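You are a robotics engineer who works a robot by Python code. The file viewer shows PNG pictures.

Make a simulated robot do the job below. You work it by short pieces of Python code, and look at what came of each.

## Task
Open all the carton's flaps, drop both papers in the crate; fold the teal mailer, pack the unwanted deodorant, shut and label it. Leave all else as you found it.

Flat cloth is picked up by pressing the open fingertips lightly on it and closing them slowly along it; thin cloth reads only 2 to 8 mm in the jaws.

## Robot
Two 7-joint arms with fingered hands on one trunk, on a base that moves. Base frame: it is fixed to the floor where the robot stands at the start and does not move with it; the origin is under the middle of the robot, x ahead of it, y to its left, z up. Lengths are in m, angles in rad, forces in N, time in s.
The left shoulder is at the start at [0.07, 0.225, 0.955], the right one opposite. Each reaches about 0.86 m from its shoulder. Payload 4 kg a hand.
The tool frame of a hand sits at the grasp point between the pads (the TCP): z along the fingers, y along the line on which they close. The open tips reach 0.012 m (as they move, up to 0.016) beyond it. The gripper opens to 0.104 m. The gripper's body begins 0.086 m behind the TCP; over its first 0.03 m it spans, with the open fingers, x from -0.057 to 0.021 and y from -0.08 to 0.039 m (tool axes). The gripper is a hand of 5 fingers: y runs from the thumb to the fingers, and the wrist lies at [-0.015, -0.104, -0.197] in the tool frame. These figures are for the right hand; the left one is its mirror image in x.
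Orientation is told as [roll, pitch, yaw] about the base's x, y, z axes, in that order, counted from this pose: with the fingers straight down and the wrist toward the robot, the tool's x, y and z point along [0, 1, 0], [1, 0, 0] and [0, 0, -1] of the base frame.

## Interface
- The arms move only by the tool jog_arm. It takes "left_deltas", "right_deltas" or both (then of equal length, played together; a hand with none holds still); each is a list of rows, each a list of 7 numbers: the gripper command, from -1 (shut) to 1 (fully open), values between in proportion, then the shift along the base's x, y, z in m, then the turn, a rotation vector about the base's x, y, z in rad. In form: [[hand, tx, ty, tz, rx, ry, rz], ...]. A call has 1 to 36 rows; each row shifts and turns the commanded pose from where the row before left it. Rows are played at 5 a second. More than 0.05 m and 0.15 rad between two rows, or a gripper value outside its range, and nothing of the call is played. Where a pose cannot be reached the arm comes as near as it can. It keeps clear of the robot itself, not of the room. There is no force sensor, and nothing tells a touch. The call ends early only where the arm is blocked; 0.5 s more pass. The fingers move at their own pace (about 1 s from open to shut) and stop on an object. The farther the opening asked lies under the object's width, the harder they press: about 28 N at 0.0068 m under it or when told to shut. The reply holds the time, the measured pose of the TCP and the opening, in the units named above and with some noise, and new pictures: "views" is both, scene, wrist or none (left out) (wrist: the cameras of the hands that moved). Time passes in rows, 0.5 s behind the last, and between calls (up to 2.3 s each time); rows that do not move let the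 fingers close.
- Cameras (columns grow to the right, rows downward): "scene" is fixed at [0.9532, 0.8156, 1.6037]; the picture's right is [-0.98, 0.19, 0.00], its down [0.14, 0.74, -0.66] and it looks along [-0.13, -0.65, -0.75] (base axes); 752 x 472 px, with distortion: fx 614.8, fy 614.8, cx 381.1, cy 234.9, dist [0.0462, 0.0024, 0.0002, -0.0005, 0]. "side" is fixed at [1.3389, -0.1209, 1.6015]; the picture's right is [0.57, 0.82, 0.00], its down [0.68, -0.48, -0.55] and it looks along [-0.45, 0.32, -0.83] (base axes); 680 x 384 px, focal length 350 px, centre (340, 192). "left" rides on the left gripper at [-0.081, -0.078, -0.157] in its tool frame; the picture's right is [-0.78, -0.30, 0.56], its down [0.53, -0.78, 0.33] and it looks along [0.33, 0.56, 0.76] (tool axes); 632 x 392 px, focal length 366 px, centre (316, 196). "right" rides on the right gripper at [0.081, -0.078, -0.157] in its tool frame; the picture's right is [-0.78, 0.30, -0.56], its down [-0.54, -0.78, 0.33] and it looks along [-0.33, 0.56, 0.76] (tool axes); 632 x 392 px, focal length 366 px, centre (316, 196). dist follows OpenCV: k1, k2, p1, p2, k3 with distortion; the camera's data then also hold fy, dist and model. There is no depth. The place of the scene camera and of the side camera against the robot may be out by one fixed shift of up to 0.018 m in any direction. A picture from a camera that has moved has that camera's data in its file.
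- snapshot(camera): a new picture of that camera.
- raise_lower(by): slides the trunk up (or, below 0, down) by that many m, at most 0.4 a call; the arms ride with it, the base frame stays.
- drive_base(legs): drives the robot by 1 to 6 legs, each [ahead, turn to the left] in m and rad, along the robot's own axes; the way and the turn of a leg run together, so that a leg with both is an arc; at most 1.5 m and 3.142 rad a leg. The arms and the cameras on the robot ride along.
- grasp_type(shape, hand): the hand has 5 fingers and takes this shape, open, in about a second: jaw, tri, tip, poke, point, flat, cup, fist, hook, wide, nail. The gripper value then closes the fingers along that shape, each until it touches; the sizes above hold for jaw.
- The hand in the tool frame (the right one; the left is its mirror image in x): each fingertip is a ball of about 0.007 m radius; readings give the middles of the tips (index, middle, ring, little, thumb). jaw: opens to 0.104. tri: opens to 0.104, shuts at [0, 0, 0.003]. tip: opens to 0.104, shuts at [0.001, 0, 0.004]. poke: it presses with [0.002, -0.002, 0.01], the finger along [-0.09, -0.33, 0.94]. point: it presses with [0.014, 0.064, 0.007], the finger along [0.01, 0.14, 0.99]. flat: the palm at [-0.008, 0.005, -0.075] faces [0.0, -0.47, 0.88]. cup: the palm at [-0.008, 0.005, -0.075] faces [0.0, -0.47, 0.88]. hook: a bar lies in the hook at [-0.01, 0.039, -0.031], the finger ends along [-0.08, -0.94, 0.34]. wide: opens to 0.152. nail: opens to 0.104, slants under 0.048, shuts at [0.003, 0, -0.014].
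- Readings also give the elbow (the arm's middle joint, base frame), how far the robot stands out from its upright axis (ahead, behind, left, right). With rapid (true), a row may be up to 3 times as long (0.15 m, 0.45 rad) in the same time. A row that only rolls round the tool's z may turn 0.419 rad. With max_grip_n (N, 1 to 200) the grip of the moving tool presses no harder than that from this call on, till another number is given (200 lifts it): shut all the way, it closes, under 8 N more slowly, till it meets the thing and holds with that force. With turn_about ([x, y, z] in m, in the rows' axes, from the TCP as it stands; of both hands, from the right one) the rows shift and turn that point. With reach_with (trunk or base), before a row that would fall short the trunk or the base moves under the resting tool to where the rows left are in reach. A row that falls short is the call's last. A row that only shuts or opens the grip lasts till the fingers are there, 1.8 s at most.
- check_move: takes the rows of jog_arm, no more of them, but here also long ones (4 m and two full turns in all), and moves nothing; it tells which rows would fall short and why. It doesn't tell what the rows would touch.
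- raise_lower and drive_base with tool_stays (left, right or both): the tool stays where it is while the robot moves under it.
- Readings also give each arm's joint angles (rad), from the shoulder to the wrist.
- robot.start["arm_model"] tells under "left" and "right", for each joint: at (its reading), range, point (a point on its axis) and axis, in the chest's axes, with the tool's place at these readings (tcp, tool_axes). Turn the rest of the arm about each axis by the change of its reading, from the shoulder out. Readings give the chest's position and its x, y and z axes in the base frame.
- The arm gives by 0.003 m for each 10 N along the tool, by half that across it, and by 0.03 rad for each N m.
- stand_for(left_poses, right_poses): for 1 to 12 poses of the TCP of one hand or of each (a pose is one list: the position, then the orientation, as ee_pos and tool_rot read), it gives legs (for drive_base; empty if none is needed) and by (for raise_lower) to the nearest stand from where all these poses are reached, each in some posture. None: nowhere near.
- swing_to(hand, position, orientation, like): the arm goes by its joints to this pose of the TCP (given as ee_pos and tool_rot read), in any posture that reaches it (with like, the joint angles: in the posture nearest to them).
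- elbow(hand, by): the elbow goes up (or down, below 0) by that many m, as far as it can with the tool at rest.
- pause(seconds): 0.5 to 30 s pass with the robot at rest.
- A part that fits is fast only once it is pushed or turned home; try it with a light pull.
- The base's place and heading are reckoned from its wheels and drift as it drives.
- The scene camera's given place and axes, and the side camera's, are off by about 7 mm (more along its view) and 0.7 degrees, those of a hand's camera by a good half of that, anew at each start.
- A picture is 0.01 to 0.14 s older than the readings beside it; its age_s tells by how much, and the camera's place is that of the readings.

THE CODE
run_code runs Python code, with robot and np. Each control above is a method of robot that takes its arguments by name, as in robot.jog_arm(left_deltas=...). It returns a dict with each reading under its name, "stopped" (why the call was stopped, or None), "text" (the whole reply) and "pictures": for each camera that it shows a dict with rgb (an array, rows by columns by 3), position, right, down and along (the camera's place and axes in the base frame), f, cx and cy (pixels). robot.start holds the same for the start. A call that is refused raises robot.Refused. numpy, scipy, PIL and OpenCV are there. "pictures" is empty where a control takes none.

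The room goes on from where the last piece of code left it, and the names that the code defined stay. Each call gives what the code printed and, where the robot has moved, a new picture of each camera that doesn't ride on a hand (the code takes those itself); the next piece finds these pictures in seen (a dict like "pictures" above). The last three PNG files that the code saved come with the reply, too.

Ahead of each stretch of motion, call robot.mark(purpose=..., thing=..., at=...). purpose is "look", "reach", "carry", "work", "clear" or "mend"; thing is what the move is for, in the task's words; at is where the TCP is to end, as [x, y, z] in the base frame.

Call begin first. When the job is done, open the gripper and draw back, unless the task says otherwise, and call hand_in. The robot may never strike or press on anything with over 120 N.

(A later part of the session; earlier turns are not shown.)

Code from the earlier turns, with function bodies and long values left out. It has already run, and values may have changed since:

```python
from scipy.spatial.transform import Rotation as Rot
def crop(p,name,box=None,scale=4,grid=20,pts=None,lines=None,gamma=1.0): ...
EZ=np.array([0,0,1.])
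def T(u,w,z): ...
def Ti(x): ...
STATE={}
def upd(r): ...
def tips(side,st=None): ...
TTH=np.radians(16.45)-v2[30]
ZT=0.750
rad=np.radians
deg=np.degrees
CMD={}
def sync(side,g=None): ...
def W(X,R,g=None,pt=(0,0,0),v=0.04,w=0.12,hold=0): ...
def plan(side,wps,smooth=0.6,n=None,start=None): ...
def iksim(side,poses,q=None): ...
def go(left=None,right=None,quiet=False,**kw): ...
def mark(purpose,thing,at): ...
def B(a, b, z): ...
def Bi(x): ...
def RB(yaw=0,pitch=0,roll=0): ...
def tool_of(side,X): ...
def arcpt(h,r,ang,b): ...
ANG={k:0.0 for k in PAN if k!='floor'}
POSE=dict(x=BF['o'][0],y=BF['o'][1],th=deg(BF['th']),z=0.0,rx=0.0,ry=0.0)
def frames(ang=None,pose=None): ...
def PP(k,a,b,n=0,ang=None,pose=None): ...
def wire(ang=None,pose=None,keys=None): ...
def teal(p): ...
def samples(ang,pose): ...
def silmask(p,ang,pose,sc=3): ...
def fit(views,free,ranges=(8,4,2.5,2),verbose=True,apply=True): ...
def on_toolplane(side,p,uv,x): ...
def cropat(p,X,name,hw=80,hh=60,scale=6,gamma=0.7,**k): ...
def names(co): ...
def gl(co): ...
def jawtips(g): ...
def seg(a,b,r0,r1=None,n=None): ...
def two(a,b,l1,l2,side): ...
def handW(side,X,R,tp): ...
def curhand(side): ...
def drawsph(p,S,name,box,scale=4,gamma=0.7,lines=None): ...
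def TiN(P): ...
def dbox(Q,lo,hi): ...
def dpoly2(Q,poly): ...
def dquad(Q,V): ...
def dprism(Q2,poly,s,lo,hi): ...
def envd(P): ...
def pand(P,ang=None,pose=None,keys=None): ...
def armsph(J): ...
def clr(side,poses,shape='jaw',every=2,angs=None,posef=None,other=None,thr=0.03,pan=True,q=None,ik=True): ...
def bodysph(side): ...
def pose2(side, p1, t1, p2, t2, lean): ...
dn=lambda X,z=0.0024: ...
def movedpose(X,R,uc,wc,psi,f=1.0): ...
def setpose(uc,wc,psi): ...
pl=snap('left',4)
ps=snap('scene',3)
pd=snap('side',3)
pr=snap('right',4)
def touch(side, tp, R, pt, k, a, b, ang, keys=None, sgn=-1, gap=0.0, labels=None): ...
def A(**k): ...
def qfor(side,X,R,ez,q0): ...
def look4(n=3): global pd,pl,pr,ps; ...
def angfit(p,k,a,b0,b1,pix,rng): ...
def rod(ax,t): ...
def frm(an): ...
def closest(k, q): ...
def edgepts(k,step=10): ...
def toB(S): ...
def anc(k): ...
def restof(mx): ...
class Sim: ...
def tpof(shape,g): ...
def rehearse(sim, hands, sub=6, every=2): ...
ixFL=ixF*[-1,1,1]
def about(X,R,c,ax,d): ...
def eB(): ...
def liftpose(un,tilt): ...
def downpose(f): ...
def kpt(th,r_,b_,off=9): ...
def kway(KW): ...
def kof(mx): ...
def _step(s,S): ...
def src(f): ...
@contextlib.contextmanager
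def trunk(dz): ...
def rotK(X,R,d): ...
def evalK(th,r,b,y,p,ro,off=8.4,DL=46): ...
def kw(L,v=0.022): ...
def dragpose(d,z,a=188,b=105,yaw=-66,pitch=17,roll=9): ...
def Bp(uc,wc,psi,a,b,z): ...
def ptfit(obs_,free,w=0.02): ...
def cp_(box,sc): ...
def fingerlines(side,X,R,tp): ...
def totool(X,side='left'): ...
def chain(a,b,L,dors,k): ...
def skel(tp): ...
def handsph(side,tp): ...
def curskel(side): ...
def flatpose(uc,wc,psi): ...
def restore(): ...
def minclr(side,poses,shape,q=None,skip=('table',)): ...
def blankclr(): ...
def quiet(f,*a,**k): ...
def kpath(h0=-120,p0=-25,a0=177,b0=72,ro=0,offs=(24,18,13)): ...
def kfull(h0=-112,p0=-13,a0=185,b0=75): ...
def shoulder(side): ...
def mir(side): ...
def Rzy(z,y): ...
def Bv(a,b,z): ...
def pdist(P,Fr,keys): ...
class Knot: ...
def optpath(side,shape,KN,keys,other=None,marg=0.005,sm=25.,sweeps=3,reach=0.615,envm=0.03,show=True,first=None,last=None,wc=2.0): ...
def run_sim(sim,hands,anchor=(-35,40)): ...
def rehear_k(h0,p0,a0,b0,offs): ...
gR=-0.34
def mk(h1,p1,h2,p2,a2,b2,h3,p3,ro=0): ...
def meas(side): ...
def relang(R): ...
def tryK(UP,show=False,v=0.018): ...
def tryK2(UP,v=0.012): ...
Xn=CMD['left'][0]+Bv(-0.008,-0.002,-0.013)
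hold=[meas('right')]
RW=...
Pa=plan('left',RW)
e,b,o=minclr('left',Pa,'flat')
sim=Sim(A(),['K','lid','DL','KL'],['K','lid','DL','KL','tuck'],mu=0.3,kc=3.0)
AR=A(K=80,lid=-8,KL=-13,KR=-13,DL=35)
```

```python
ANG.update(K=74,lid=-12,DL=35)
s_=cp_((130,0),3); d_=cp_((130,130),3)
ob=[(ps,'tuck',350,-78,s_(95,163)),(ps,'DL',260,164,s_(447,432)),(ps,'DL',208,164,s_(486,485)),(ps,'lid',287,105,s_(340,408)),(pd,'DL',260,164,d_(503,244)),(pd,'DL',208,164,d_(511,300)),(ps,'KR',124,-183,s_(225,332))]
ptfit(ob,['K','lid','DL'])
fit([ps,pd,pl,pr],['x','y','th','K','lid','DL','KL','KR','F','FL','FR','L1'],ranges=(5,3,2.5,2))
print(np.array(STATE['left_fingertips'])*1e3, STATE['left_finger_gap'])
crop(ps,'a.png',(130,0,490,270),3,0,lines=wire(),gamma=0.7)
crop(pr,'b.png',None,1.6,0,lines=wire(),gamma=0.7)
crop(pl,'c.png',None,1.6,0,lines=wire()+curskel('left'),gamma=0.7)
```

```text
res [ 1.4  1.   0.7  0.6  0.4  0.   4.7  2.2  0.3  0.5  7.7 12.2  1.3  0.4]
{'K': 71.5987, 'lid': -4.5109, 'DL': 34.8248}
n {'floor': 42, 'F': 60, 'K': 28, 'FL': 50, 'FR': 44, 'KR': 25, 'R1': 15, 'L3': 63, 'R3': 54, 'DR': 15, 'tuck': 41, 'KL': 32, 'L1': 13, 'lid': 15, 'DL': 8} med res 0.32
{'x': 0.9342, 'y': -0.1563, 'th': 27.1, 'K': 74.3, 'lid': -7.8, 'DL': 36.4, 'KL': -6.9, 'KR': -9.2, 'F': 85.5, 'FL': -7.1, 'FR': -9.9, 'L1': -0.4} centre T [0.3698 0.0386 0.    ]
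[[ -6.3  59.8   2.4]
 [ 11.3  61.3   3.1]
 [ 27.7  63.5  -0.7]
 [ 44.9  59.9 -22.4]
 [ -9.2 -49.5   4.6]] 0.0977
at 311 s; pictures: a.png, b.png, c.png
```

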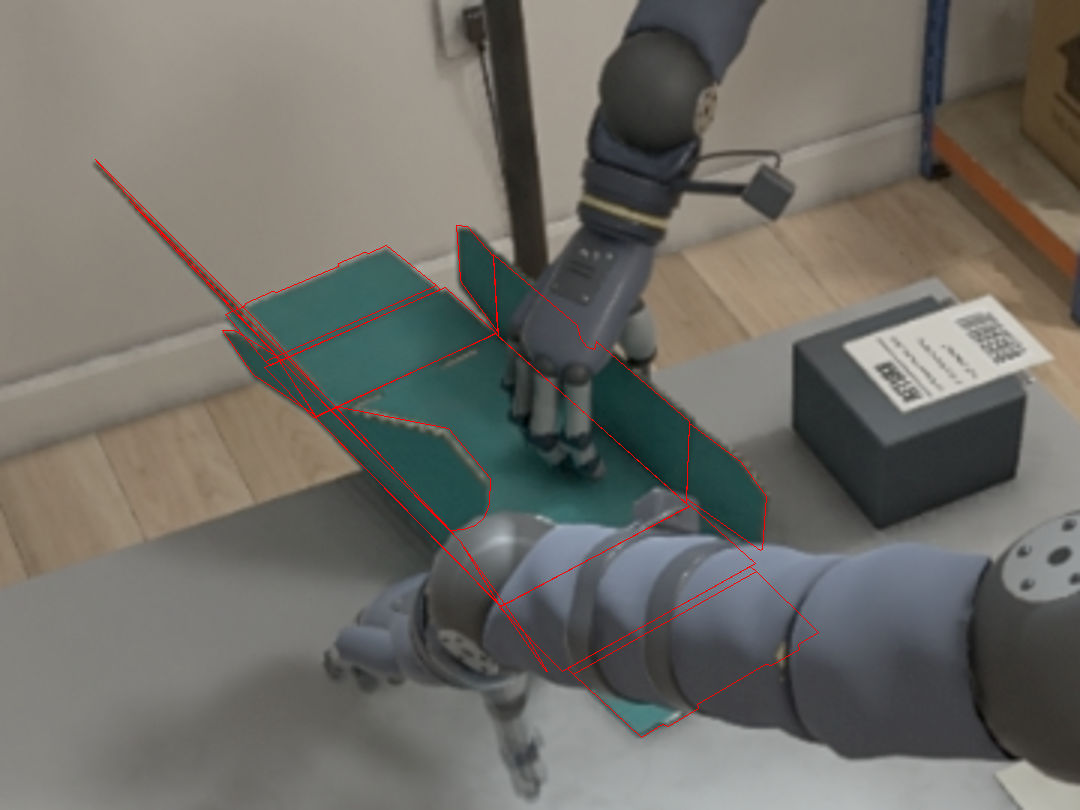

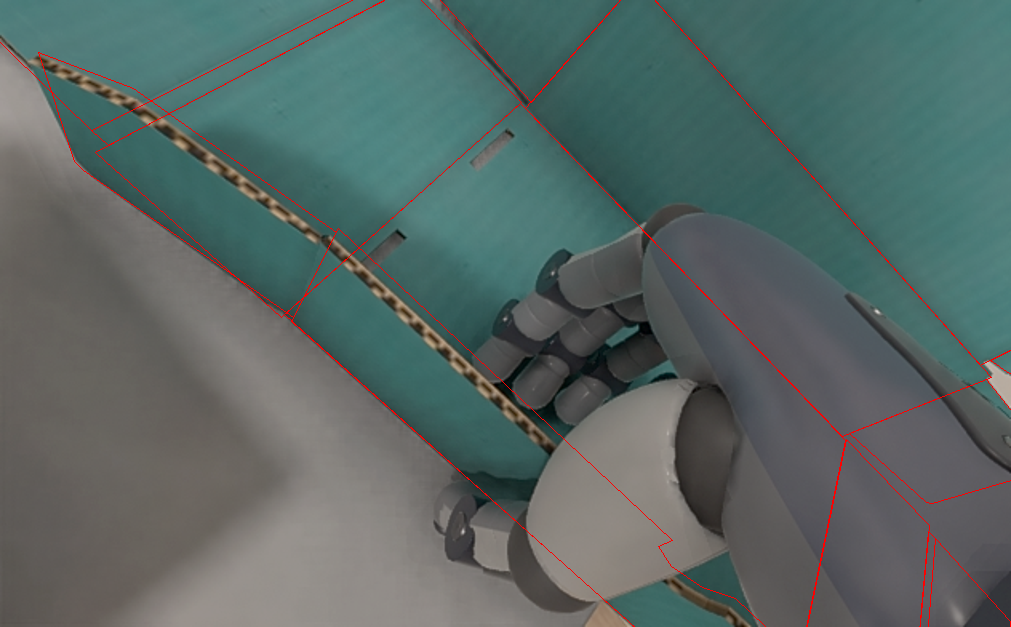

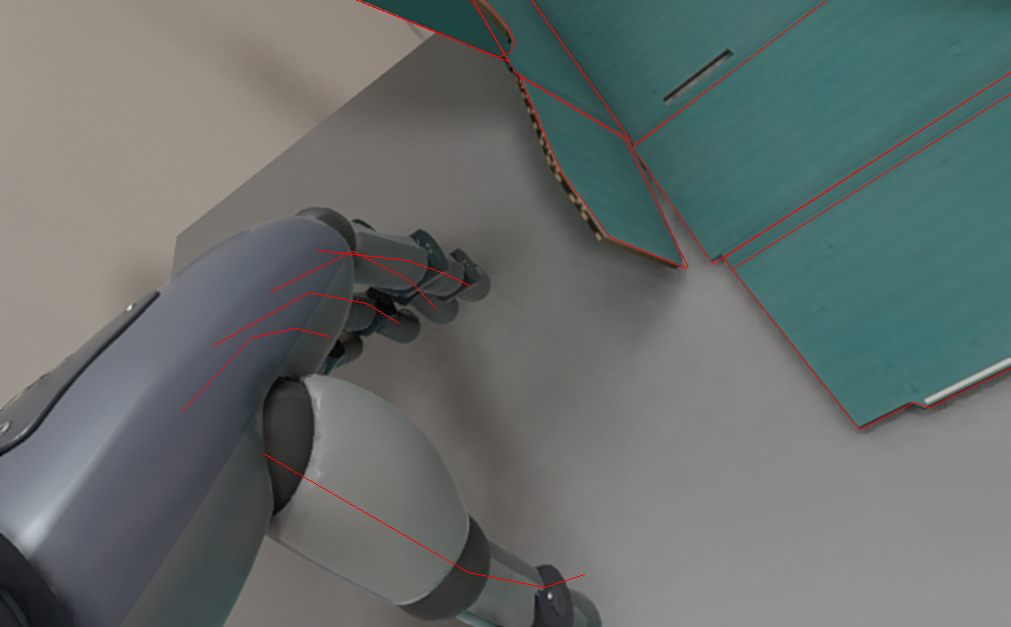

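```python
ANG.update(F=84,L1=1)
ixJ=np.array([-0.006,0.059,0.003])
def jw(L,v=0.02,pt=ixJ,g=None): return [W(B(a,b,z),RB(y,p,ro),g=g,pt=pt,v=v) for a,b,z,y,p,ro in L]
hold=[(B(-59,13,15),RB(14,2,5),gR)]
KLP=[(116,162,26,-90,0,0),(85,164,24,-90,0,0),(55,161,24,-90,0,0),(24,150,26,-90,0,-3),(-2,130,28,-92,0,-6),(-10,103,29,-92,0,-8),(-1,79,28,-92,0,-8),(20,66,27,-92,0,-6)]
Pa=plan('left',jw(KLP),smooth=0.4); print(len(Pa),minclr('left',Pa,'jaw')[:2])
def mksim(free,panels,mu=0.3,pairs=()):
    s=Sim(A(),free,panels,pairs=pairs,mu=mu,kc=3.0); mx={'K':149,'F':152,'lid':30,'DL':68,'KL':27,'FL':25,'KR':27,'FR':28,'L1':2,'L2':0,'L3':0,'R1':0,'R2':0,'R3':0,'DR':0,'tuck':0}; mx.update(MXS); s.mx={f:mx[f] for f in free}; return s
MXS={}
sim=mksim(['K','KL','lid','DL'],['K','KL','lid','DL','floor','L1','F','FL'])
res=rehearse(sim,[('left',Pa,'jaw')],every=1)
clr('left',Pa,'jaw',every=2,angs=res,thr=0.03,other=handW('right',*hold[0][:2],jawtips(gR))[0])
```

```text
14 (np.float64(0.0001437446803347466), {})
0 K 74 KL -7 lid -8 DL 36 | F [0 0 0] 
1 K 74 KL -7 lid -8 DL 36 | F [0 0 0] 
2 K 74 KL -7 lid -8 DL 36 | F [0 0 0] 
3 K 78 KL 6 lid -8 DL 36 | F [0 0 0] KL/LindexM 0
4 K 84 KL 19 lid -8 DL 36 | F [-1  0  0] KL/LindexM 1
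5 K 83 KL 37 lid -8 DL 36 | F [-1 -1  0] KL/LindexM 1, KL/Lindex 0
6 K 84 KL 54 lid -8 DL 36 | F [-1 -1  0] KL/Lindex 1, KL/LmiddleP 1, KL/LmiddleM 1
7 K 83 KL 74 lid -8 DL 36 | F [-1 -2  0] KL/LmiddleM 1
8 K 78 KL 89 lid -8 DL 36 | F [ 0 -2  0] KL/LmiddleM 1, KL/Lmiddle 1
9 K 76 KL 105 lid -8 DL 36 | F [ 0 -2  0] KL/LringM 1, KL/Lring 1
10 K 72 KL 122 lid -8 DL 36 | F [ 1 -3 -1] KL/Llittle 2
11 K 67 KL 142 lid -8 DL 36 | F [ 1 -2 -1] KL/Llittle 3
12 K 62 KL 157 lid -8 DL 36 | F [ 2 -1 -1] KL/Llittle 3
13 K 61 KL 162 lid -8 DL 36 | F [ 2 -1 -1] KL/Llittle 3
rest {'K': 74, 'KL': 89, 'lid': -8, 'DL': 36}
0 [0.482 0.28  0.79 ] q [ 1.21  0.31 -1.81  1.18  1.63 -0.51 -0.41] | 
2 [0.445 0.277 0.779] q [ 1.23  0.32 -1.91  1.3   1.44 -0.43 -0.15] | KL/indexM 4
4 [0.407 0.271 0.777] q [ 1.23  0.33 -1.94  1.43  1.17 -0.43  0.16] | KL/indexM -0
6 [0.371 0.255 0.778] q [ 1.2   0.31 -1.91  1.5   1.05 -0.48  0.3 ] | KL/middleP -0
8 [0.345 0.228 0.78 ] q [ 1.19  0.24 -1.92  1.46  1.16 -0.47  0.26] | KL/middleM -0
10 [0.343 0.191 0.781] q [ 1.19  0.13 -1.91  1.33  1.33 -0.47  0.13] | KL/little -1
12 [0.37  0.168 0.78 ] q [ 1.18  0.05 -1.88  1.16  1.47 -0.49 -0.04] | KL/little -1
13 [0.375 0.166 0.779] q [ 1.18  0.04 -1.88  1.14  1.48 -0.49 -0.06] | KL/little -1
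at 311 s; pictures: none, as the robot has not moved
```

```python
print(relang(CMD['right'][1]),Bi(CMD['right'][0]),Bi(STATE['right_ee_pos']))
Rr_=RB(12,4,5)
PRs=plan('right',[W(B(-61,46,20),Rr_,v=0.016),W(B(-57,12,20),Rr_,v=0.02),W(B(-34,10,20),Rr_,v=0.016),W(B(-38,10,2),Rr_,v=0.012)],smooth=0.3)
mark('work','hold the teal mailer down',PRs[-1][0])
r=go(right=PRs)
POSE['x']+=Bv(0.025,0,0)[0]; POSE['y']+=Bv(0.025,0,0)[1]
look4()
fit([ps,pd,pl,pr],['x','y','th'],ranges=(12,8,4,2.5))
fit([ps,pd,pl,pr],['x','y','th','K','lid','KL','KR','F','FL','FR','L1'],ranges=(4,2.5,2))
print('psi',POSE['th']-deg(TTH)); print([Bi(x).round(1) for x in tips('right')]);print([Bi(x).round(1) for x in tips('left')])
crop(ps,'a.png',(130,0,490,270),3,0,lines=wire(),gamma=0.7)
crop(pl,'c.png',None,1.6,0,lines=wire(),gamma=0.7)
```

```text
[14.6  4.   5. ] [-65.6482  46.1051   0.    ] [-61.7227  46.3732  15.    ]
right at T [0.3371 0.048  0.7645] err mm [ 4.3  8.1 12.5] rot err [ 0.022 -0.031 -0.002] gap 0.0356 elbow [ 0.02  -0.119  1.134] q [0.911, 1.072, -1.593, 1.646, 1.225, -0.391, 0.065]
t 313.1 chest z 1.2417
n {'floor': 48, 'F': 61, 'K': 33, 'FL': 46, 'FR': 44, 'KR': 23, 'R1': 17, 'L3': 71, 'R3': 37, 'KL': 33, 'L1': 13, 'lid': 16, 'DL': 15, 'DR': 17, 'tuck': 40} med res 0.46
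{'x': 0.9736, 'y': -0.1661, 'th': 28.4} centre T [0.4048 0.0179 0.    ]
n {'floor': 47, 'F': 59, 'K': 33, 'FL': 46, 'FR': 42, 'KR': 23, 'R1': 19, 'L3': 70, 'R3': 34, 'KL': 33, 'L1': 12, 'lid': 16, 'DL': 15, 'DR': 14, 'tuck': 40} med res 0.3
{'x': 0.9739, 'y': -0.1666, 'th': 28.5, 'K': 74.5, 'lid': -8.4, 'KL': -6.8, 'KR': -7.7, 'F': 84.1, 'FL': -6.3, 'FR': -11.8, 'L1': 0.2} centre T [0.405  0.0174 0.    ]
psi 11.805642648190886
[array([-39.1,  53.8,  10.5]), array([-35.9,  37.3,  11.3]), array([-31.7,  22.6,  12. ]), array([-27.2,   6.6,  21.2]), array([-85. ,  39.3,  11.9])]
[array([127.1, 184.8,  36.3]), array([144.7, 182.3,  35.9]), array([161.2, 182.7,  40.2]), array([177. , 187.6,  58. ]), array([137.7, 302.3,  39.6])]
at 314 s; pictures: scene, side, a.png, c.png
```

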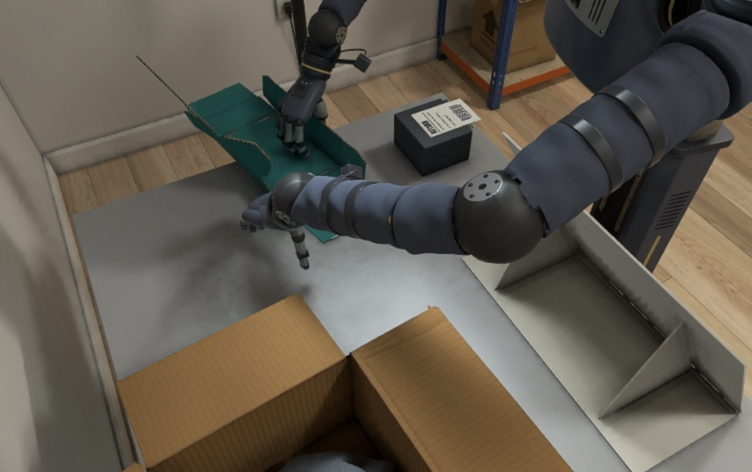

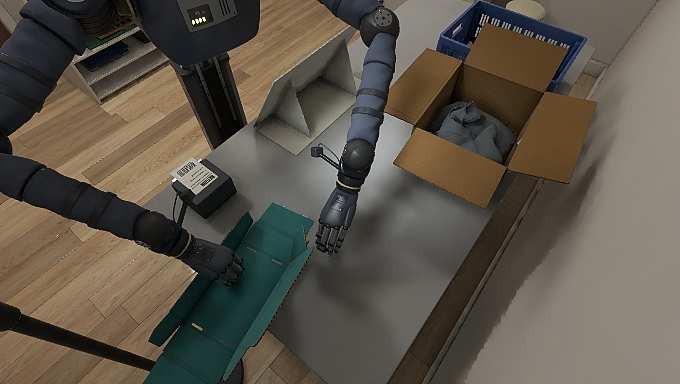

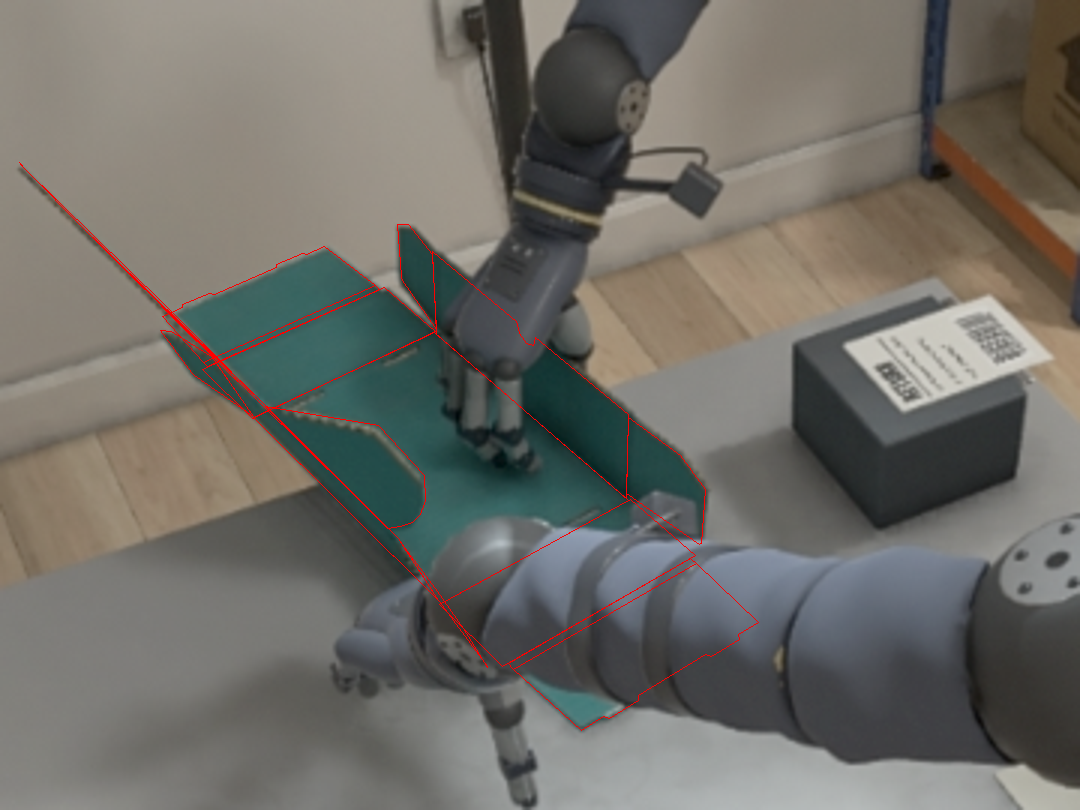

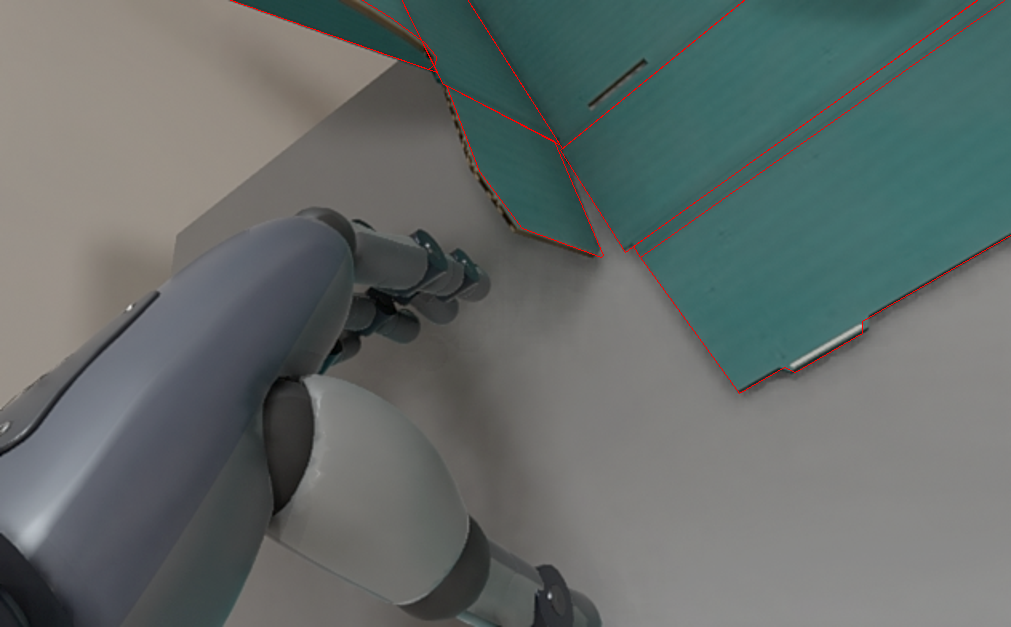

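```python
dT=T(0.387,0.104,ZT)-T(0.405,0.0174,ZT)
sync('left',1.0)
XR=CMD['right'][0]+0.006*EZ
PRs=plan('right',[W(XR,CMD['right'][1],v=0.006),W(XR+dT+Bv(0,0.005,0),CMD['right'][1],v=0.014)],smooth=0.5)
PL=plan('left',[W(CMD['left'][0],CMD['left'][1],hold=0.6),W(CMD['left'][0]+dT+Bv(-0.005,-0.012,-0.004),RB(-90,0,0),v=0.013)],smooth=0.5)
print(len(PRs),len(PL),minclr('left',PL,'jaw')[:2],minclr('right',PRs,'jaw')[:2])
mark('mend','teal mailer',PRs[-1][0])
r=go(left=PL,right=PRs)
oldP=dict(POSE); POSE['x']+=dT[0]; POSE['y']+=dT[1]
look4()
crop(ps,'a.png',(130,0,490,270),3,0,lines=wire(),gamma=0.7)
crop(pd,'b.png',(130,130,430,384),3,0,lines=wire(),gamma=0.7)
```

```text
10 9 (np.float64(0.0001761623588371632), {}) (np.float64(6.4676024873998e-05), {})
left at T [0.4674 0.3553 0.7867] err mm [ 0.8 -1.6  0.6] rot err [ 0.003 -0.002  0.   ] gap 0.0948 elbow [0.348 0.706 1.139] q [1.229, 0.531, -1.871, 1.415, 1.513, -0.44, -0.291]
right at T [0.315  0.1318 0.7663] err mm [ 3.6 -0.2  8.3] rot err [ 0.005 -0.028 -0.015] gap 0.0344 elbow [ 0.018 -0.11   1.101] q [0.749, 1.0, -1.454, 1.855, 0.695, -0.588, 0.562]
t 317.7 chest z 1.2417
at 319 s; pictures: scene, side, a.png, b.png
```

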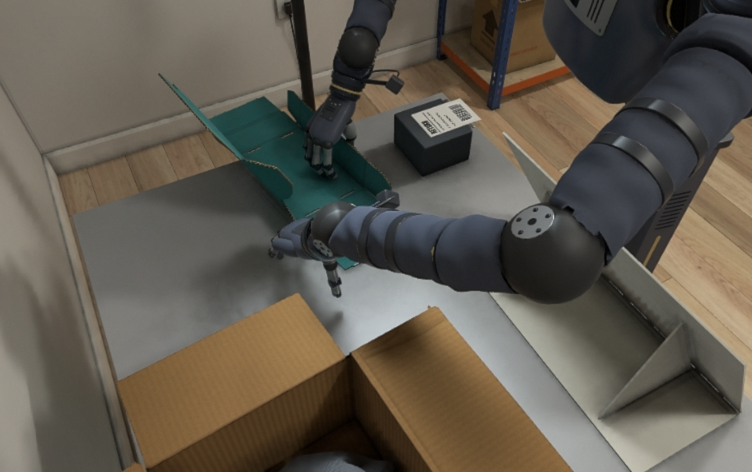

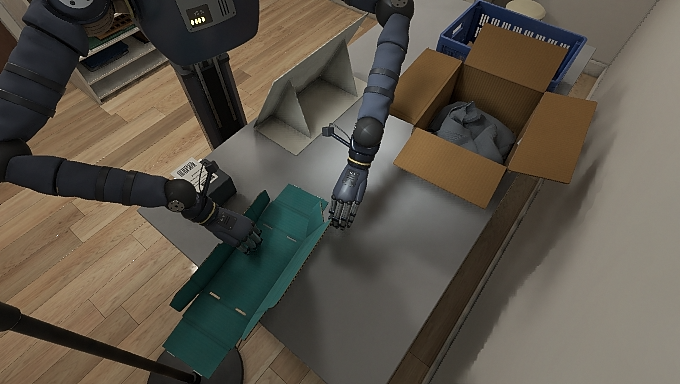

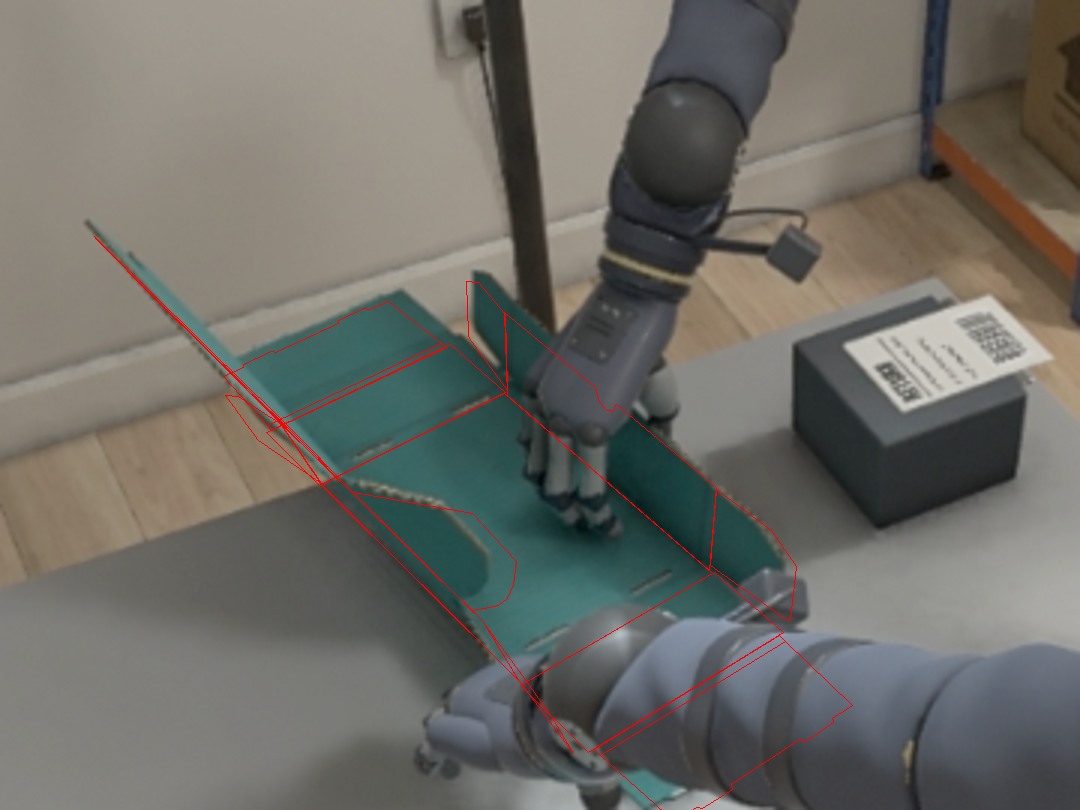

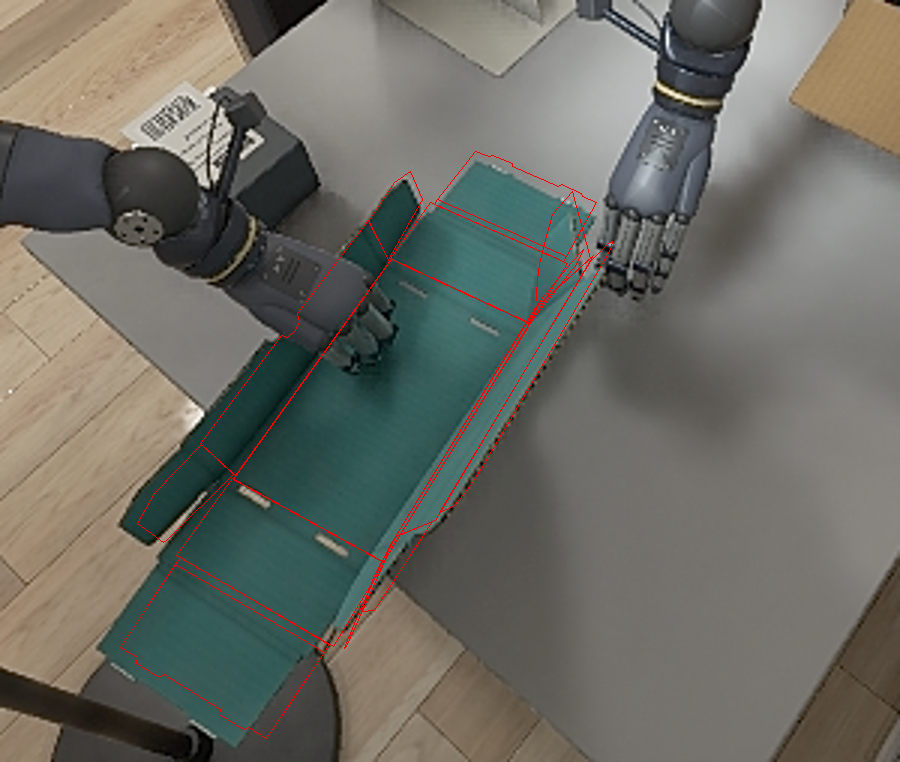

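```python
POSE['th']-=3
fit([ps,pd,pl,pr],['x','y','th'],ranges=(14,8,4,2.5))
fit([ps,pd,pl,pr],['x','y','th','K','lid','KL','KR','F','FL','FR','L1'],ranges=(4,2.5,2))
print('psi',POSE['th']-deg(TTH)); print([Bi(x).round(1) for x in tips('right')]);print([Bi(x).round(1) for x in tips('left')])
print(relang(CMD['right'][1]),Bi(CMD['right'][0]),Bi(STATE['right_ee_pos']),relang(CMD['left'][1]))
print(np.array(STATE['left_fingertips'])*1e3)
crop(pl,'c.png',None,1.6,0,lines=wire(),gamma=0.7)
```

```text
n {'floor': 45, 'F': 57, 'K': 37, 'FL': 44, 'FR': 47, 'KL': 27, 'KR': 29, 'R1': 19, 'L3': 56, 'R3': 69, 'lid': 28, 'DR': 50, 'tuck': 57, 'DL': 13, 'L1': 10} med res 0.5
{'x': 0.9347, 'y': -0.1016, 'th': 25.9} centre T [0.386  0.0909 0.    ]
n {'floor': 44, 'F': 59, 'K': 35, 'FL': 45, 'FR': 46, 'KL': 23, 'KR': 20, 'R1': 20, 'L3': 54, 'R3': 69, 'lid': 35, 'DL': 17, 'DR': 53, 'tuck': 75, 'L1': 3} med res 0.32
{'x': 0.9347, 'y': -0.1011, 'th': 25.8, 'K': 75.8, 'lid': -10.8, 'KL': -6.0, 'KR': -5.3, 'F': 83.1, 'FL': -6.8, 'FR': -11.0, 'L1': 0.6} centre T [0.3863 0.0914 0.    ]
psi 9.067884064882364
[array([-41.6,  62.6,  11.2]), array([-37.3,  46. ,   9.8]), array([-34.8,  30.8,  13.8]), array([-29.7,  15.1,  23.1]), array([-88.6,  45.7,  14. ])]
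[array([118.2, 188.8,  32.9]), array([135.9, 187.7,  32.4]), array([152.3, 189.4,  36.8]), array([166.7, 194.6,  54.2]), array([119.6, 306.8,  36.2])]
[13.4  4.   5. ] [-67.1255  52.93     8.    ] [-63.9658  51.1654  16.3   ] [-87.3   0.    0. ]
[[ -6.3  58.8   3.7]
 [ 11.3  60.7   4.2]
 [ 27.8  59.8  -0.1]
 [ 42.5  55.3 -17.5]
 [  0.8 -59.    0.6]]
at 319 s; pictures: c.png
```

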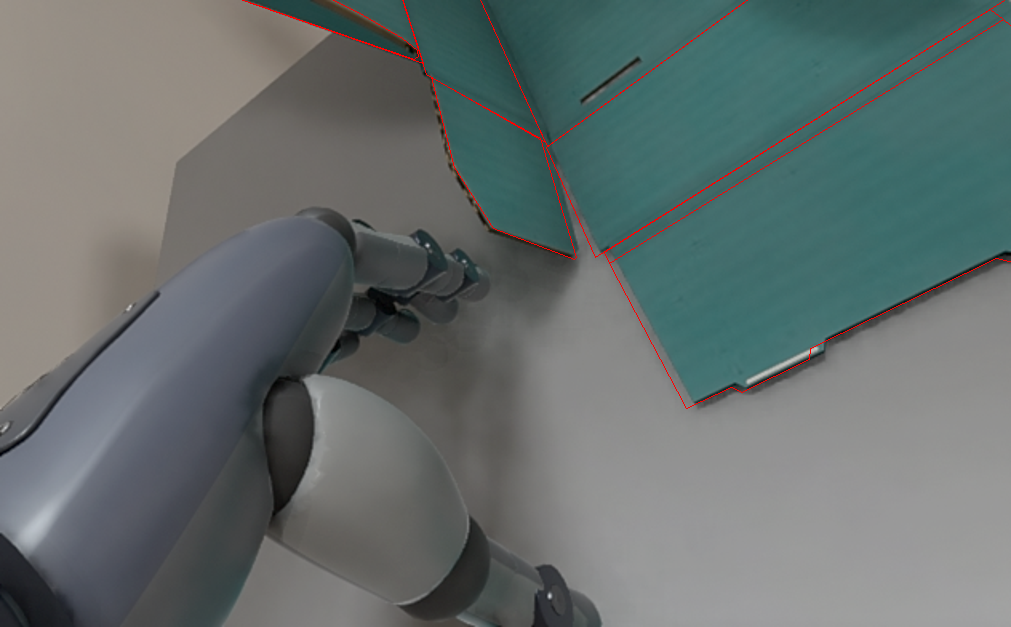

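```python
Rr_=RB(13,4,5)
PRs=plan('right',[W(B(-66,52,32),Rr_,v=0.018),W(B(-66,46,34),Rr_,v=0.008),W(B(-66,-10,34),Rr_,v=0.03),W(B(-65,-14,26),Rr_,v=0.01),W(B(-66,-14,3),Rr_,v=0.014)],smooth=0.3)
PL0=plan('left',jw([(116,164,26,-90,0,0)]),n=len(PRs))
KLP=[(85,164,24,-90,0,0),(55,161,24,-90,0,0),(24,150,26,-90,0,-3),(-2,130,28,-92,0,-6),(-10,103,29,-92,0,-8),(-1,79,28,-92,0,-8),(22,66,27,-92,0,-6)]
Pa=plan('left',jw(KLP,0.018),smooth=0.4,start=PL0[-1]); print(len(PRs),len(Pa),minclr('left',PL0+Pa,'jaw')[:2])
mark('work','back left ear of the teal mailer',Pa[-1][0])
r=go(left=PL0+Pa,right=PRs)
look4(); ANG.update(K=63,KL=160)
fit([ps,pd,pl,pr],['x','y','th','K','lid'],ranges=(12,8,4,2.5))
print('psi',POSE['th']-deg(TTH)); print([Bi(x).round(1) for x in tips('right')]);print([Bi(x).round(1) for x in tips('left')])
crop(pr,'a.png',None,1.6,0,lines=wire(),gamma=0.7)
crop(pd,'b.png',(200,170,380,330),5,0,lines=wire(),gamma=0.6)
crop(pl,'c.png',None,1.6,0,lines=wire(),gamma=0.7)
```

```text
8 14 (np.float64(0.00012563922524974025), {})
left at T [0.3975 0.2171 0.7813] err mm [ 1.6 -1.9  1.9] rot err [0.003 0.003 0.001] gap 0.0947 elbow [0.345 0.594 1.107] q [1.166, 0.185, -1.822, 1.227, 1.531, -0.522, -0.209]
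right at T [0.3244 0.0689 0.7661] err mm [ 0.6  2.  13.1] rot err [ 0.012 -0.033 -0.002] gap 0.0354 elbow [ 0.012 -0.12   1.126] q [0.855, 1.073, -1.545, 1.726, 1.011, -0.436, 0.269]
t 324.7 chest z 1.2417
n {'floor': 33, 'F': 63, 'K': 20, 'FR': 39, 'KL': 15, 'KR': 72, 'L1': 17, 'R1': 21, 'L3': 61, 'R3': 93, 'lid': 30, 'DL': 43, 'DR': 61, 'tuck': 86, 'FL': 28} med res 0.36
{'x': 0.9378, 'y': -0.0947, 'th': 25.0, 'K': 60.6, 'lid': -7.4} centre T [0.391  0.0966 0.    ]
psi 8.277075809773962
[array([-45.7,  -5.6,  12.2]), array([-44.9, -23.1,  10.9]), array([-40.3, -37.6,  13.7]), array([-34.9, -53.2,  23. ]), array([-94.4, -23.9,  13.6])]
[array([16.6, 60. , 28.3]), array([32.9, 59.2, 25.4]), array([50.3, 58.8, 28. ]), array([67. , 59.4, 46.7]), array([ 25.7, 177.3,  30.9])]
at 326 s; pictures: scene, side, a.png, b.png, c.png
```

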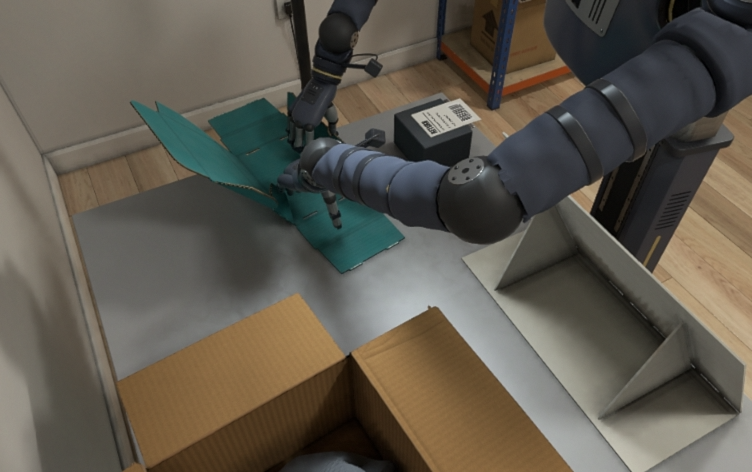

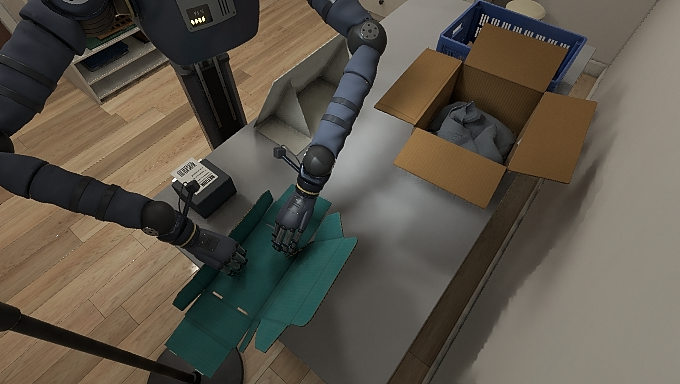

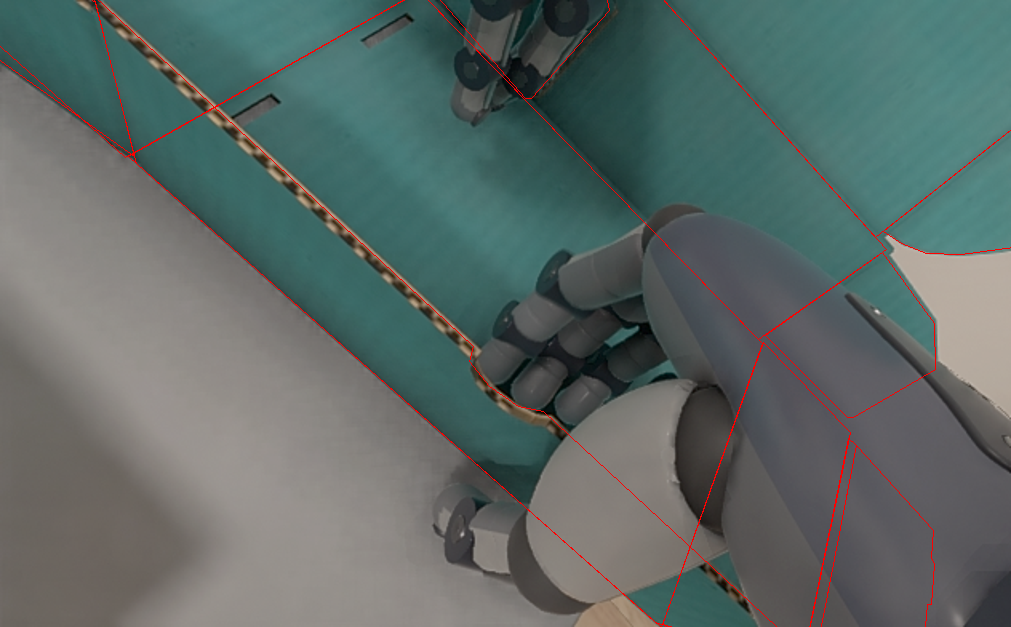

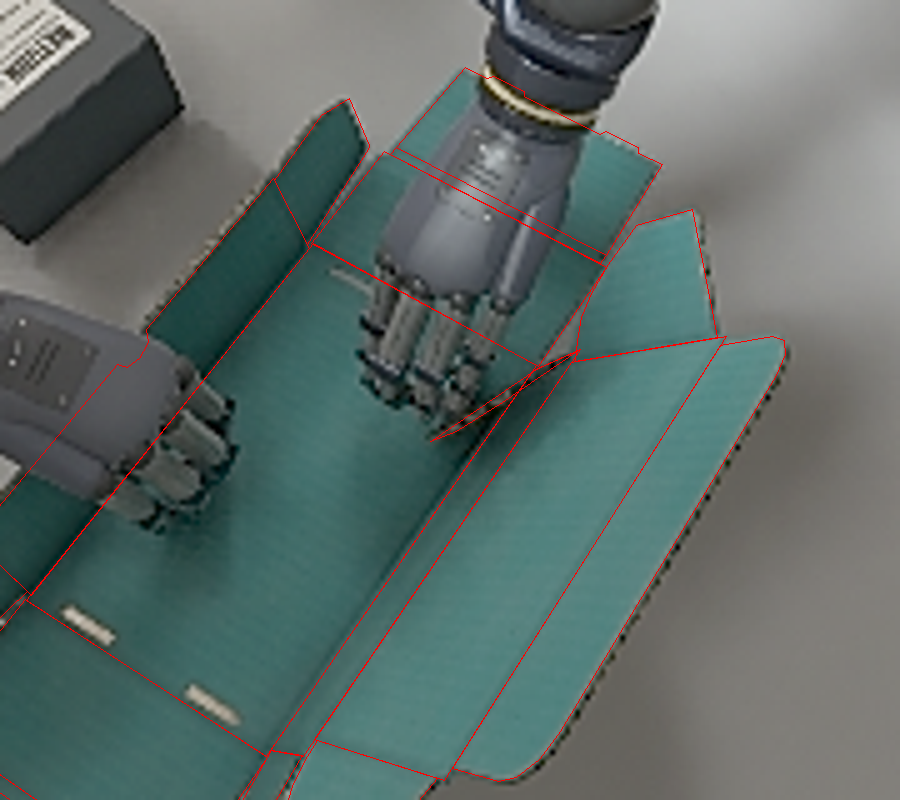

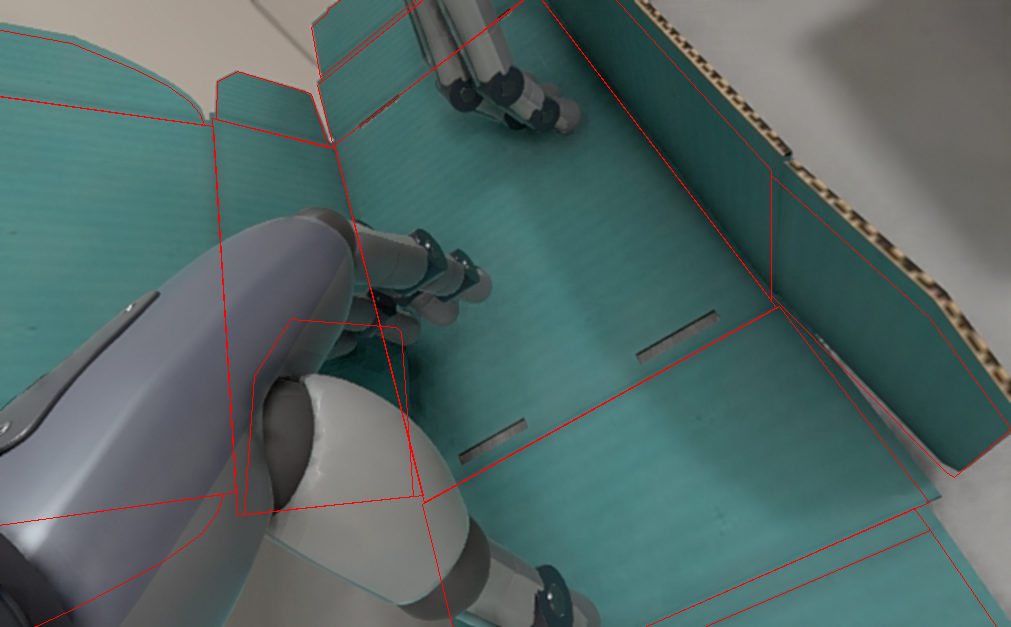

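```python
fit([ps,pd,pl,pr],['x','y','th','K','lid','F','FL','DL'],ranges=(8,4,2.5))
hold=[meas('right')]; OR=handW('right',*hold[0][:2],np.array(STATE['right_fingertips']))[0]
EX=[(-14,84,34,-90,0,-3),(-42,122,62,-92,0,0),(-85,152,88,-92,0,0),(-140,163,80,-92,0,-3),(-153,164,28,-92,0,-6)]
FLP=[(-120,165,22,-90,0,-8),(-90,161,21,-88,0,-8),(-63,146,22,-88,0,-4),(-38,128,22,-90,0,0),(-26,104,22,-90,0,3),(-35,79,22,-90,0,5),(-63,63,21,-90,0,5)]
Pe=plan('left',jw(EX,0.034),smooth=0.5); Pf=plan('left',jw(FLP,0.018),smooth=0.4,start=Pe[-1]); print(len(Pe),len(Pf),minclr('left',Pe+Pf,'jaw')[:2])
MXS={'KL':160}
sim=mksim(['K','KL','F','FL'],['K','KL','lid','DL','floor','L1','F','FL']); sim.rest.update(K=74,KL=87)
res=rehearse(sim,[('left',[meas('left')]+Pe+Pf,'jaw')],every=1)
clr('left',Pe+Pf,'jaw',every=2,angs=res[1:],thr=0.03,other=bodysph('right'))
```

```text
n {'floor': 33, 'F': 76, 'K': 21, 'FR': 37, 'KL': 15, 'KR': 71, 'L1': 17, 'R1': 20, 'L3': 64, 'R3': 93, 'lid': 30, 'DL': 43, 'DR': 61, 'tuck': 86, 'FL': 42} med res 0.4
{'x': 0.938, 'y': -0.095, 'th': 25.0, 'K': 60.5, 'lid': -7.3, 'F': 80.3, 'FL': -7.3, 'DL': 36.3} centre T [0.3911 0.0962 0.    ]
10 14 (np.float64(9.399951515644343e-05), {'disp': (32, 'index'), 'guide': (19, 'wrist')})
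0 K 62 KL 161 F 80 FL -7 | F [ 2 -1 -1] KL/Llittle 2
1 K 64 KL 155 F 80 FL -7 | F [ 2  0 -1] KL/Llittle 2
2 K 68 KL 130 F 80 FL -7 | F [ 1 -1  0] KL/Llittle 1
3 K 73 KL 104 F 80 FL -7 | F [0 0 0] KL/Llittle 0
4 K 74 KL 89 F 80 FL -7 | F [0 0 0] 
5 K 74 KL 89 F 80 FL -7 | F [0 0 0] 
6 K 74 KL 89 F 80 FL -7 | F [0 0 0] 
7 K 74 KL 89 F 80 FL -7 | F [0 0 0] 
8 K 74 KL 89 F 80 FL -7 | F [0 0 0] 
9 K 74 KL 89 F 80 FL 0 | F [0 0 0] 
10 K 74 KL 89 F 80 FL 0 | F [0 0 0] 
11 K 74 KL 89 F 80 FL 0 | F [0 0 0] 
12 K 74 KL 89 F 86 FL 9 | F [1 0 0] FL/LlittleM 1
13 K 74 KL 89 F 90 FL 21 | F [1 0 0] FL/LlittleM 1
14 K 74 KL 89 F 90 FL 36 | F [1 0 0] FL/LlittleM 1, FL/Llittle 1
15 K 74 KL 89 F 88 FL 50 | F [ 1 -1  0] FL/LlittleM 1, FL/Llittle 1
16 K 74 KL 89 F 86 FL 64 | F [ 1 -1  0] FL/LringM 1, FL/Lring 1
17 K 74 KL 89 F 85 FL 78 | F [ 1 -1  0] FL/LmiddleM 0, FL/LringM 1, FL/Lring 1
18 K 74 KL 89 F 83 FL 92 | F [ 0 -2  0] FL/LmiddleM 1, FL/Lmiddle 1
19 K 74 KL 94 F 81 FL 104 | F [ 0 -2  0] KL/Lring 0, FL/LmiddleM 1, FL/Lmiddle 1
20 K 73 KL 107 F 80 FL 116 | F [ 0 -2  0] KL/Llittle 0, FL/LmiddleM 1, FL/Lmiddle 1
21 K 72 KL 113 F 78 FL 132 | F [ 0 -2 -1] KL/Llittle 1, FL/Lindex 2
22 K 74 KL 89 F 75 FL 150 | F [-2 -2  0] FL/Lindex 3
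23 K 74 KL 89 F 74 FL 166 | F [-2 -1  0] FL/Lindex 3
24 K 74 KL 89 F 73 FL 171 | F [-2 -1  0] FL/Lindex 3
rest {'K': 74, 'KL': 89, 'F': 80, 'FL': 96}
0 [0.391 0.222 0.78 ] q [ 1.17  0.2  -1.84  1.26  1.48 -0.5  -0.15] | KL/little -1
2 [0.347 0.253 0.801] q [ 1.23  0.32 -1.91  1.6   1.   -0.52  0.35] | KL/little -0
4 [0.301 0.285 0.832] q [ 1.22  0.44 -1.88  1.89  0.79 -0.67  0.53] | 
6 [0.241 0.296 0.833] q [ 1.13  0.46 -1.86  2.04  0.64 -0.77  0.66] | 
8 [0.217 0.296 0.786] q [ 1.02  0.44 -1.89  1.95  0.57 -0.69  0.66] | guide/wrist 20, FL/little 6
10 [0.22  0.296 0.78 ] q [ 1.02  0.44 -1.9   1.93  0.58 -0.67  0.66] | guide/wrist 23, FL/littleM 2
12 [0.25  0.301 0.774] q [ 1.06  0.46 -1.91  1.85  0.69 -0.57  0.61] | guide/cam 30, FL/littleM -0
14 [0.281 0.299 0.774] q [ 1.1   0.45 -1.92  1.79  0.75 -0.54  0.58] | FL/littleM -0
16 [0.313 0.286 0.775] q [ 1.14  0.41 -1.93  1.72  0.76 -0.54  0.54] | FL/ringM -0
18 [0.34  0.265 0.775] q [ 1.17  0.33 -1.93  1.62  0.78 -0.53  0.5 ] | FL/middleM -0, KL/little 0
20 [0.343 0.234 0.775] q [ 1.15  0.25 -1.91  1.56  0.72 -0.59  0.53] | FL/index -1, KL/little 0
22 [0.32  0.211 0.775] q [ 1.11  0.18 -1.88  1.56  0.65 -0.65  0.59] | FL/index -1
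23 [0.317 0.209 0.775] q [ 1.11  0.18 -1.88  1.56  0.64 -0.66  0.59] | F/index 8, FL/index -1
at 326 s; pictures: none, as the robot has not moved
```

```python
EX=[(-14,84,34,-90,0,-3),(-42,122,62,-92,4,0),(-85,152,88,-94,8,0),(-140,163,80,-96,12,-3),(-152,165,28,-96,12,-6)]
FLP=[(-120,167,22,-94,10,-8),(-90,162,21,-90,6,-8),(-63,146,22,-88,2,-4),(-38,128,22,-90,0,0),(-26,104,22,-90,0,3),(-35,79,22,-90,0,5),(-60,64,21,-90,0,5)]
Pe=plan('left',jw(EX,0.034),smooth=0.5); Pf=plan('left',jw(FLP,0.018),smooth=0.4,start=Pe[-1]); e,b,o=minclr('left',Pe+Pf,'jaw'); print(e,b)
qF=o[-1][0]
def thumbpose(a,b,z,y,p,ro,g): 
    R=RB(y,p,ro); return (B(a,b,z)-R@(jawtips(g)[4]*mir('left')),R,g)
for nm,(a,b,y,p,g) in {'side90':(-45,270,-90,-32,0.0),'side100':(-45,270,-102,-32,0.0),'side110':(-45,270,-112,-30,0),'side100b':(-45,270,-102,-22,-0.3),'front':(-85,230,-5,-32,0.0),'front20':(-85,235,-20,-32,0.0),'front+15':(-85,230,15,-32,0)}.items():
    tp_=thumbpose(a,b,11,y,p,0,g); mid=thumbpose(a,b-30,100,y,p*0.6,0,g)
    Pq=plan('left',[W(mid[0],mid[1],g=g),W(tp_[0],tp_[1])],start=Pf[-1])
    e,bb,o=minclr('left',Pq,'jaw',qF); print(nm,'%.3f'%e,bb,'elbow',Ti(o[-1][1][3]).round(2),'wrist',Ti(o[-1][1][5]).round(2))
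```

```text
6.61680265905575e-05 {'disp': (33, 'indexM')}
side90 0.000 {'guide': (-7, 'arm')} elbow [0.24 0.79 1.03] wrist [0.3  0.52 0.89]
side100 0.000 {'guide': (26, 'cam'), 'cflapN': (21, 'arm')} elbow [0.31 0.76 1.09] wrist [0.33 0.52 0.89]
side110 0.000 {'cflapN': (20, 'arm')} elbow [0.36 0.68 1.16] wrist [0.36 0.51 0.9 ]
side100b 0.000 {'guide': (26, 'cam'), 'cflapN': (34, 'arm')} elbow [0.32 0.74 1.11] wrist [0.33 0.5  0.92]
front 0.000 {'disp': (32, 'cam'), 'guide': (-71, 'arm')} elbow [0.21 0.61 0.95] wrist [0.11 0.32 0.89]
front20 0.000 {'guide': (-72, 'arm')} elbow [0.22 0.65 0.96] wrist [0.11 0.36 0.89]
front+15 0.000 {'disp': (32, 'cam'), 'guide': (-68, 'arm')} elbow [0.11 0.57 0.92] wrist [0.12 0.26 0.89]
at 326 s; pictures: none, as the robot has not moved
```

```python
mark('work','front left ear of the teal mailer',Pf[-1][0])
r=go(left=Pe+Pf)
look4(); ANG.update(K=74,KL=88,F=73,FL=163)
fit([ps,pd,pl,pr],['x','y','th','K','lid','F'],ranges=(12,8,4,2.5))
print('psi',POSE['th']-deg(TTH)); print([Bi(x).round(1) for x in tips('right')]);print([Bi(x).round(1) for x in tips('left')])
crop(pr,'a.png',None,1.6,0,lines=wire(),gamma=0.7)
crop(pd,'b.png',(200,170,380,330),5,0,lines=wire(),gamma=0.6)
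crop(pl,'c.png',None,1.6,0,lines=wire(),gamma=0.7)
```

```text
left at T [0.318  0.2084 0.7754] err mm [-1.1 -2.1  0.9] rot err [0.007 0.    0.003] gap 0.0945 elbow [0.338 0.597 1.088] q [1.1, 0.18, -1.864, 1.559, 0.648, -0.677, 0.574]
t 332.1 chest z 1.2416
n {'F': 12, 'K': 4, 'FL': 1, 'FR': 5, 'R3': 6, 'lid': 6, 'tuck': 5, 'floor': 9, 'KR': 2} med res 0.47
{'x': 0.9462, 'y': -0.1209, 'th': 26.6, 'K': 52.4, 'lid': 21.2, 'F': 80.5} centre T [0.3915 0.0691 0.    ]
psi 9.892565710434834
[array([-42.2,  20.2,  10.7]), array([-42. ,   1.2,  10.1]), array([-36. , -12.7,  12.4]), array([-31.2, -28.5,  21.7]), array([-89.5,   3.3,  12.3])]
[array([-55.3,  91.5,  21.2]), array([-38.8,  90.7,  21.5]), array([-22.2,  88.8,  27.9]), array([-9.4, 91.9, 47.6]), array([-46.3, 208.8,  25.2])]
at 333 s; pictures: scene, side, a.png, b.png, c.png
```

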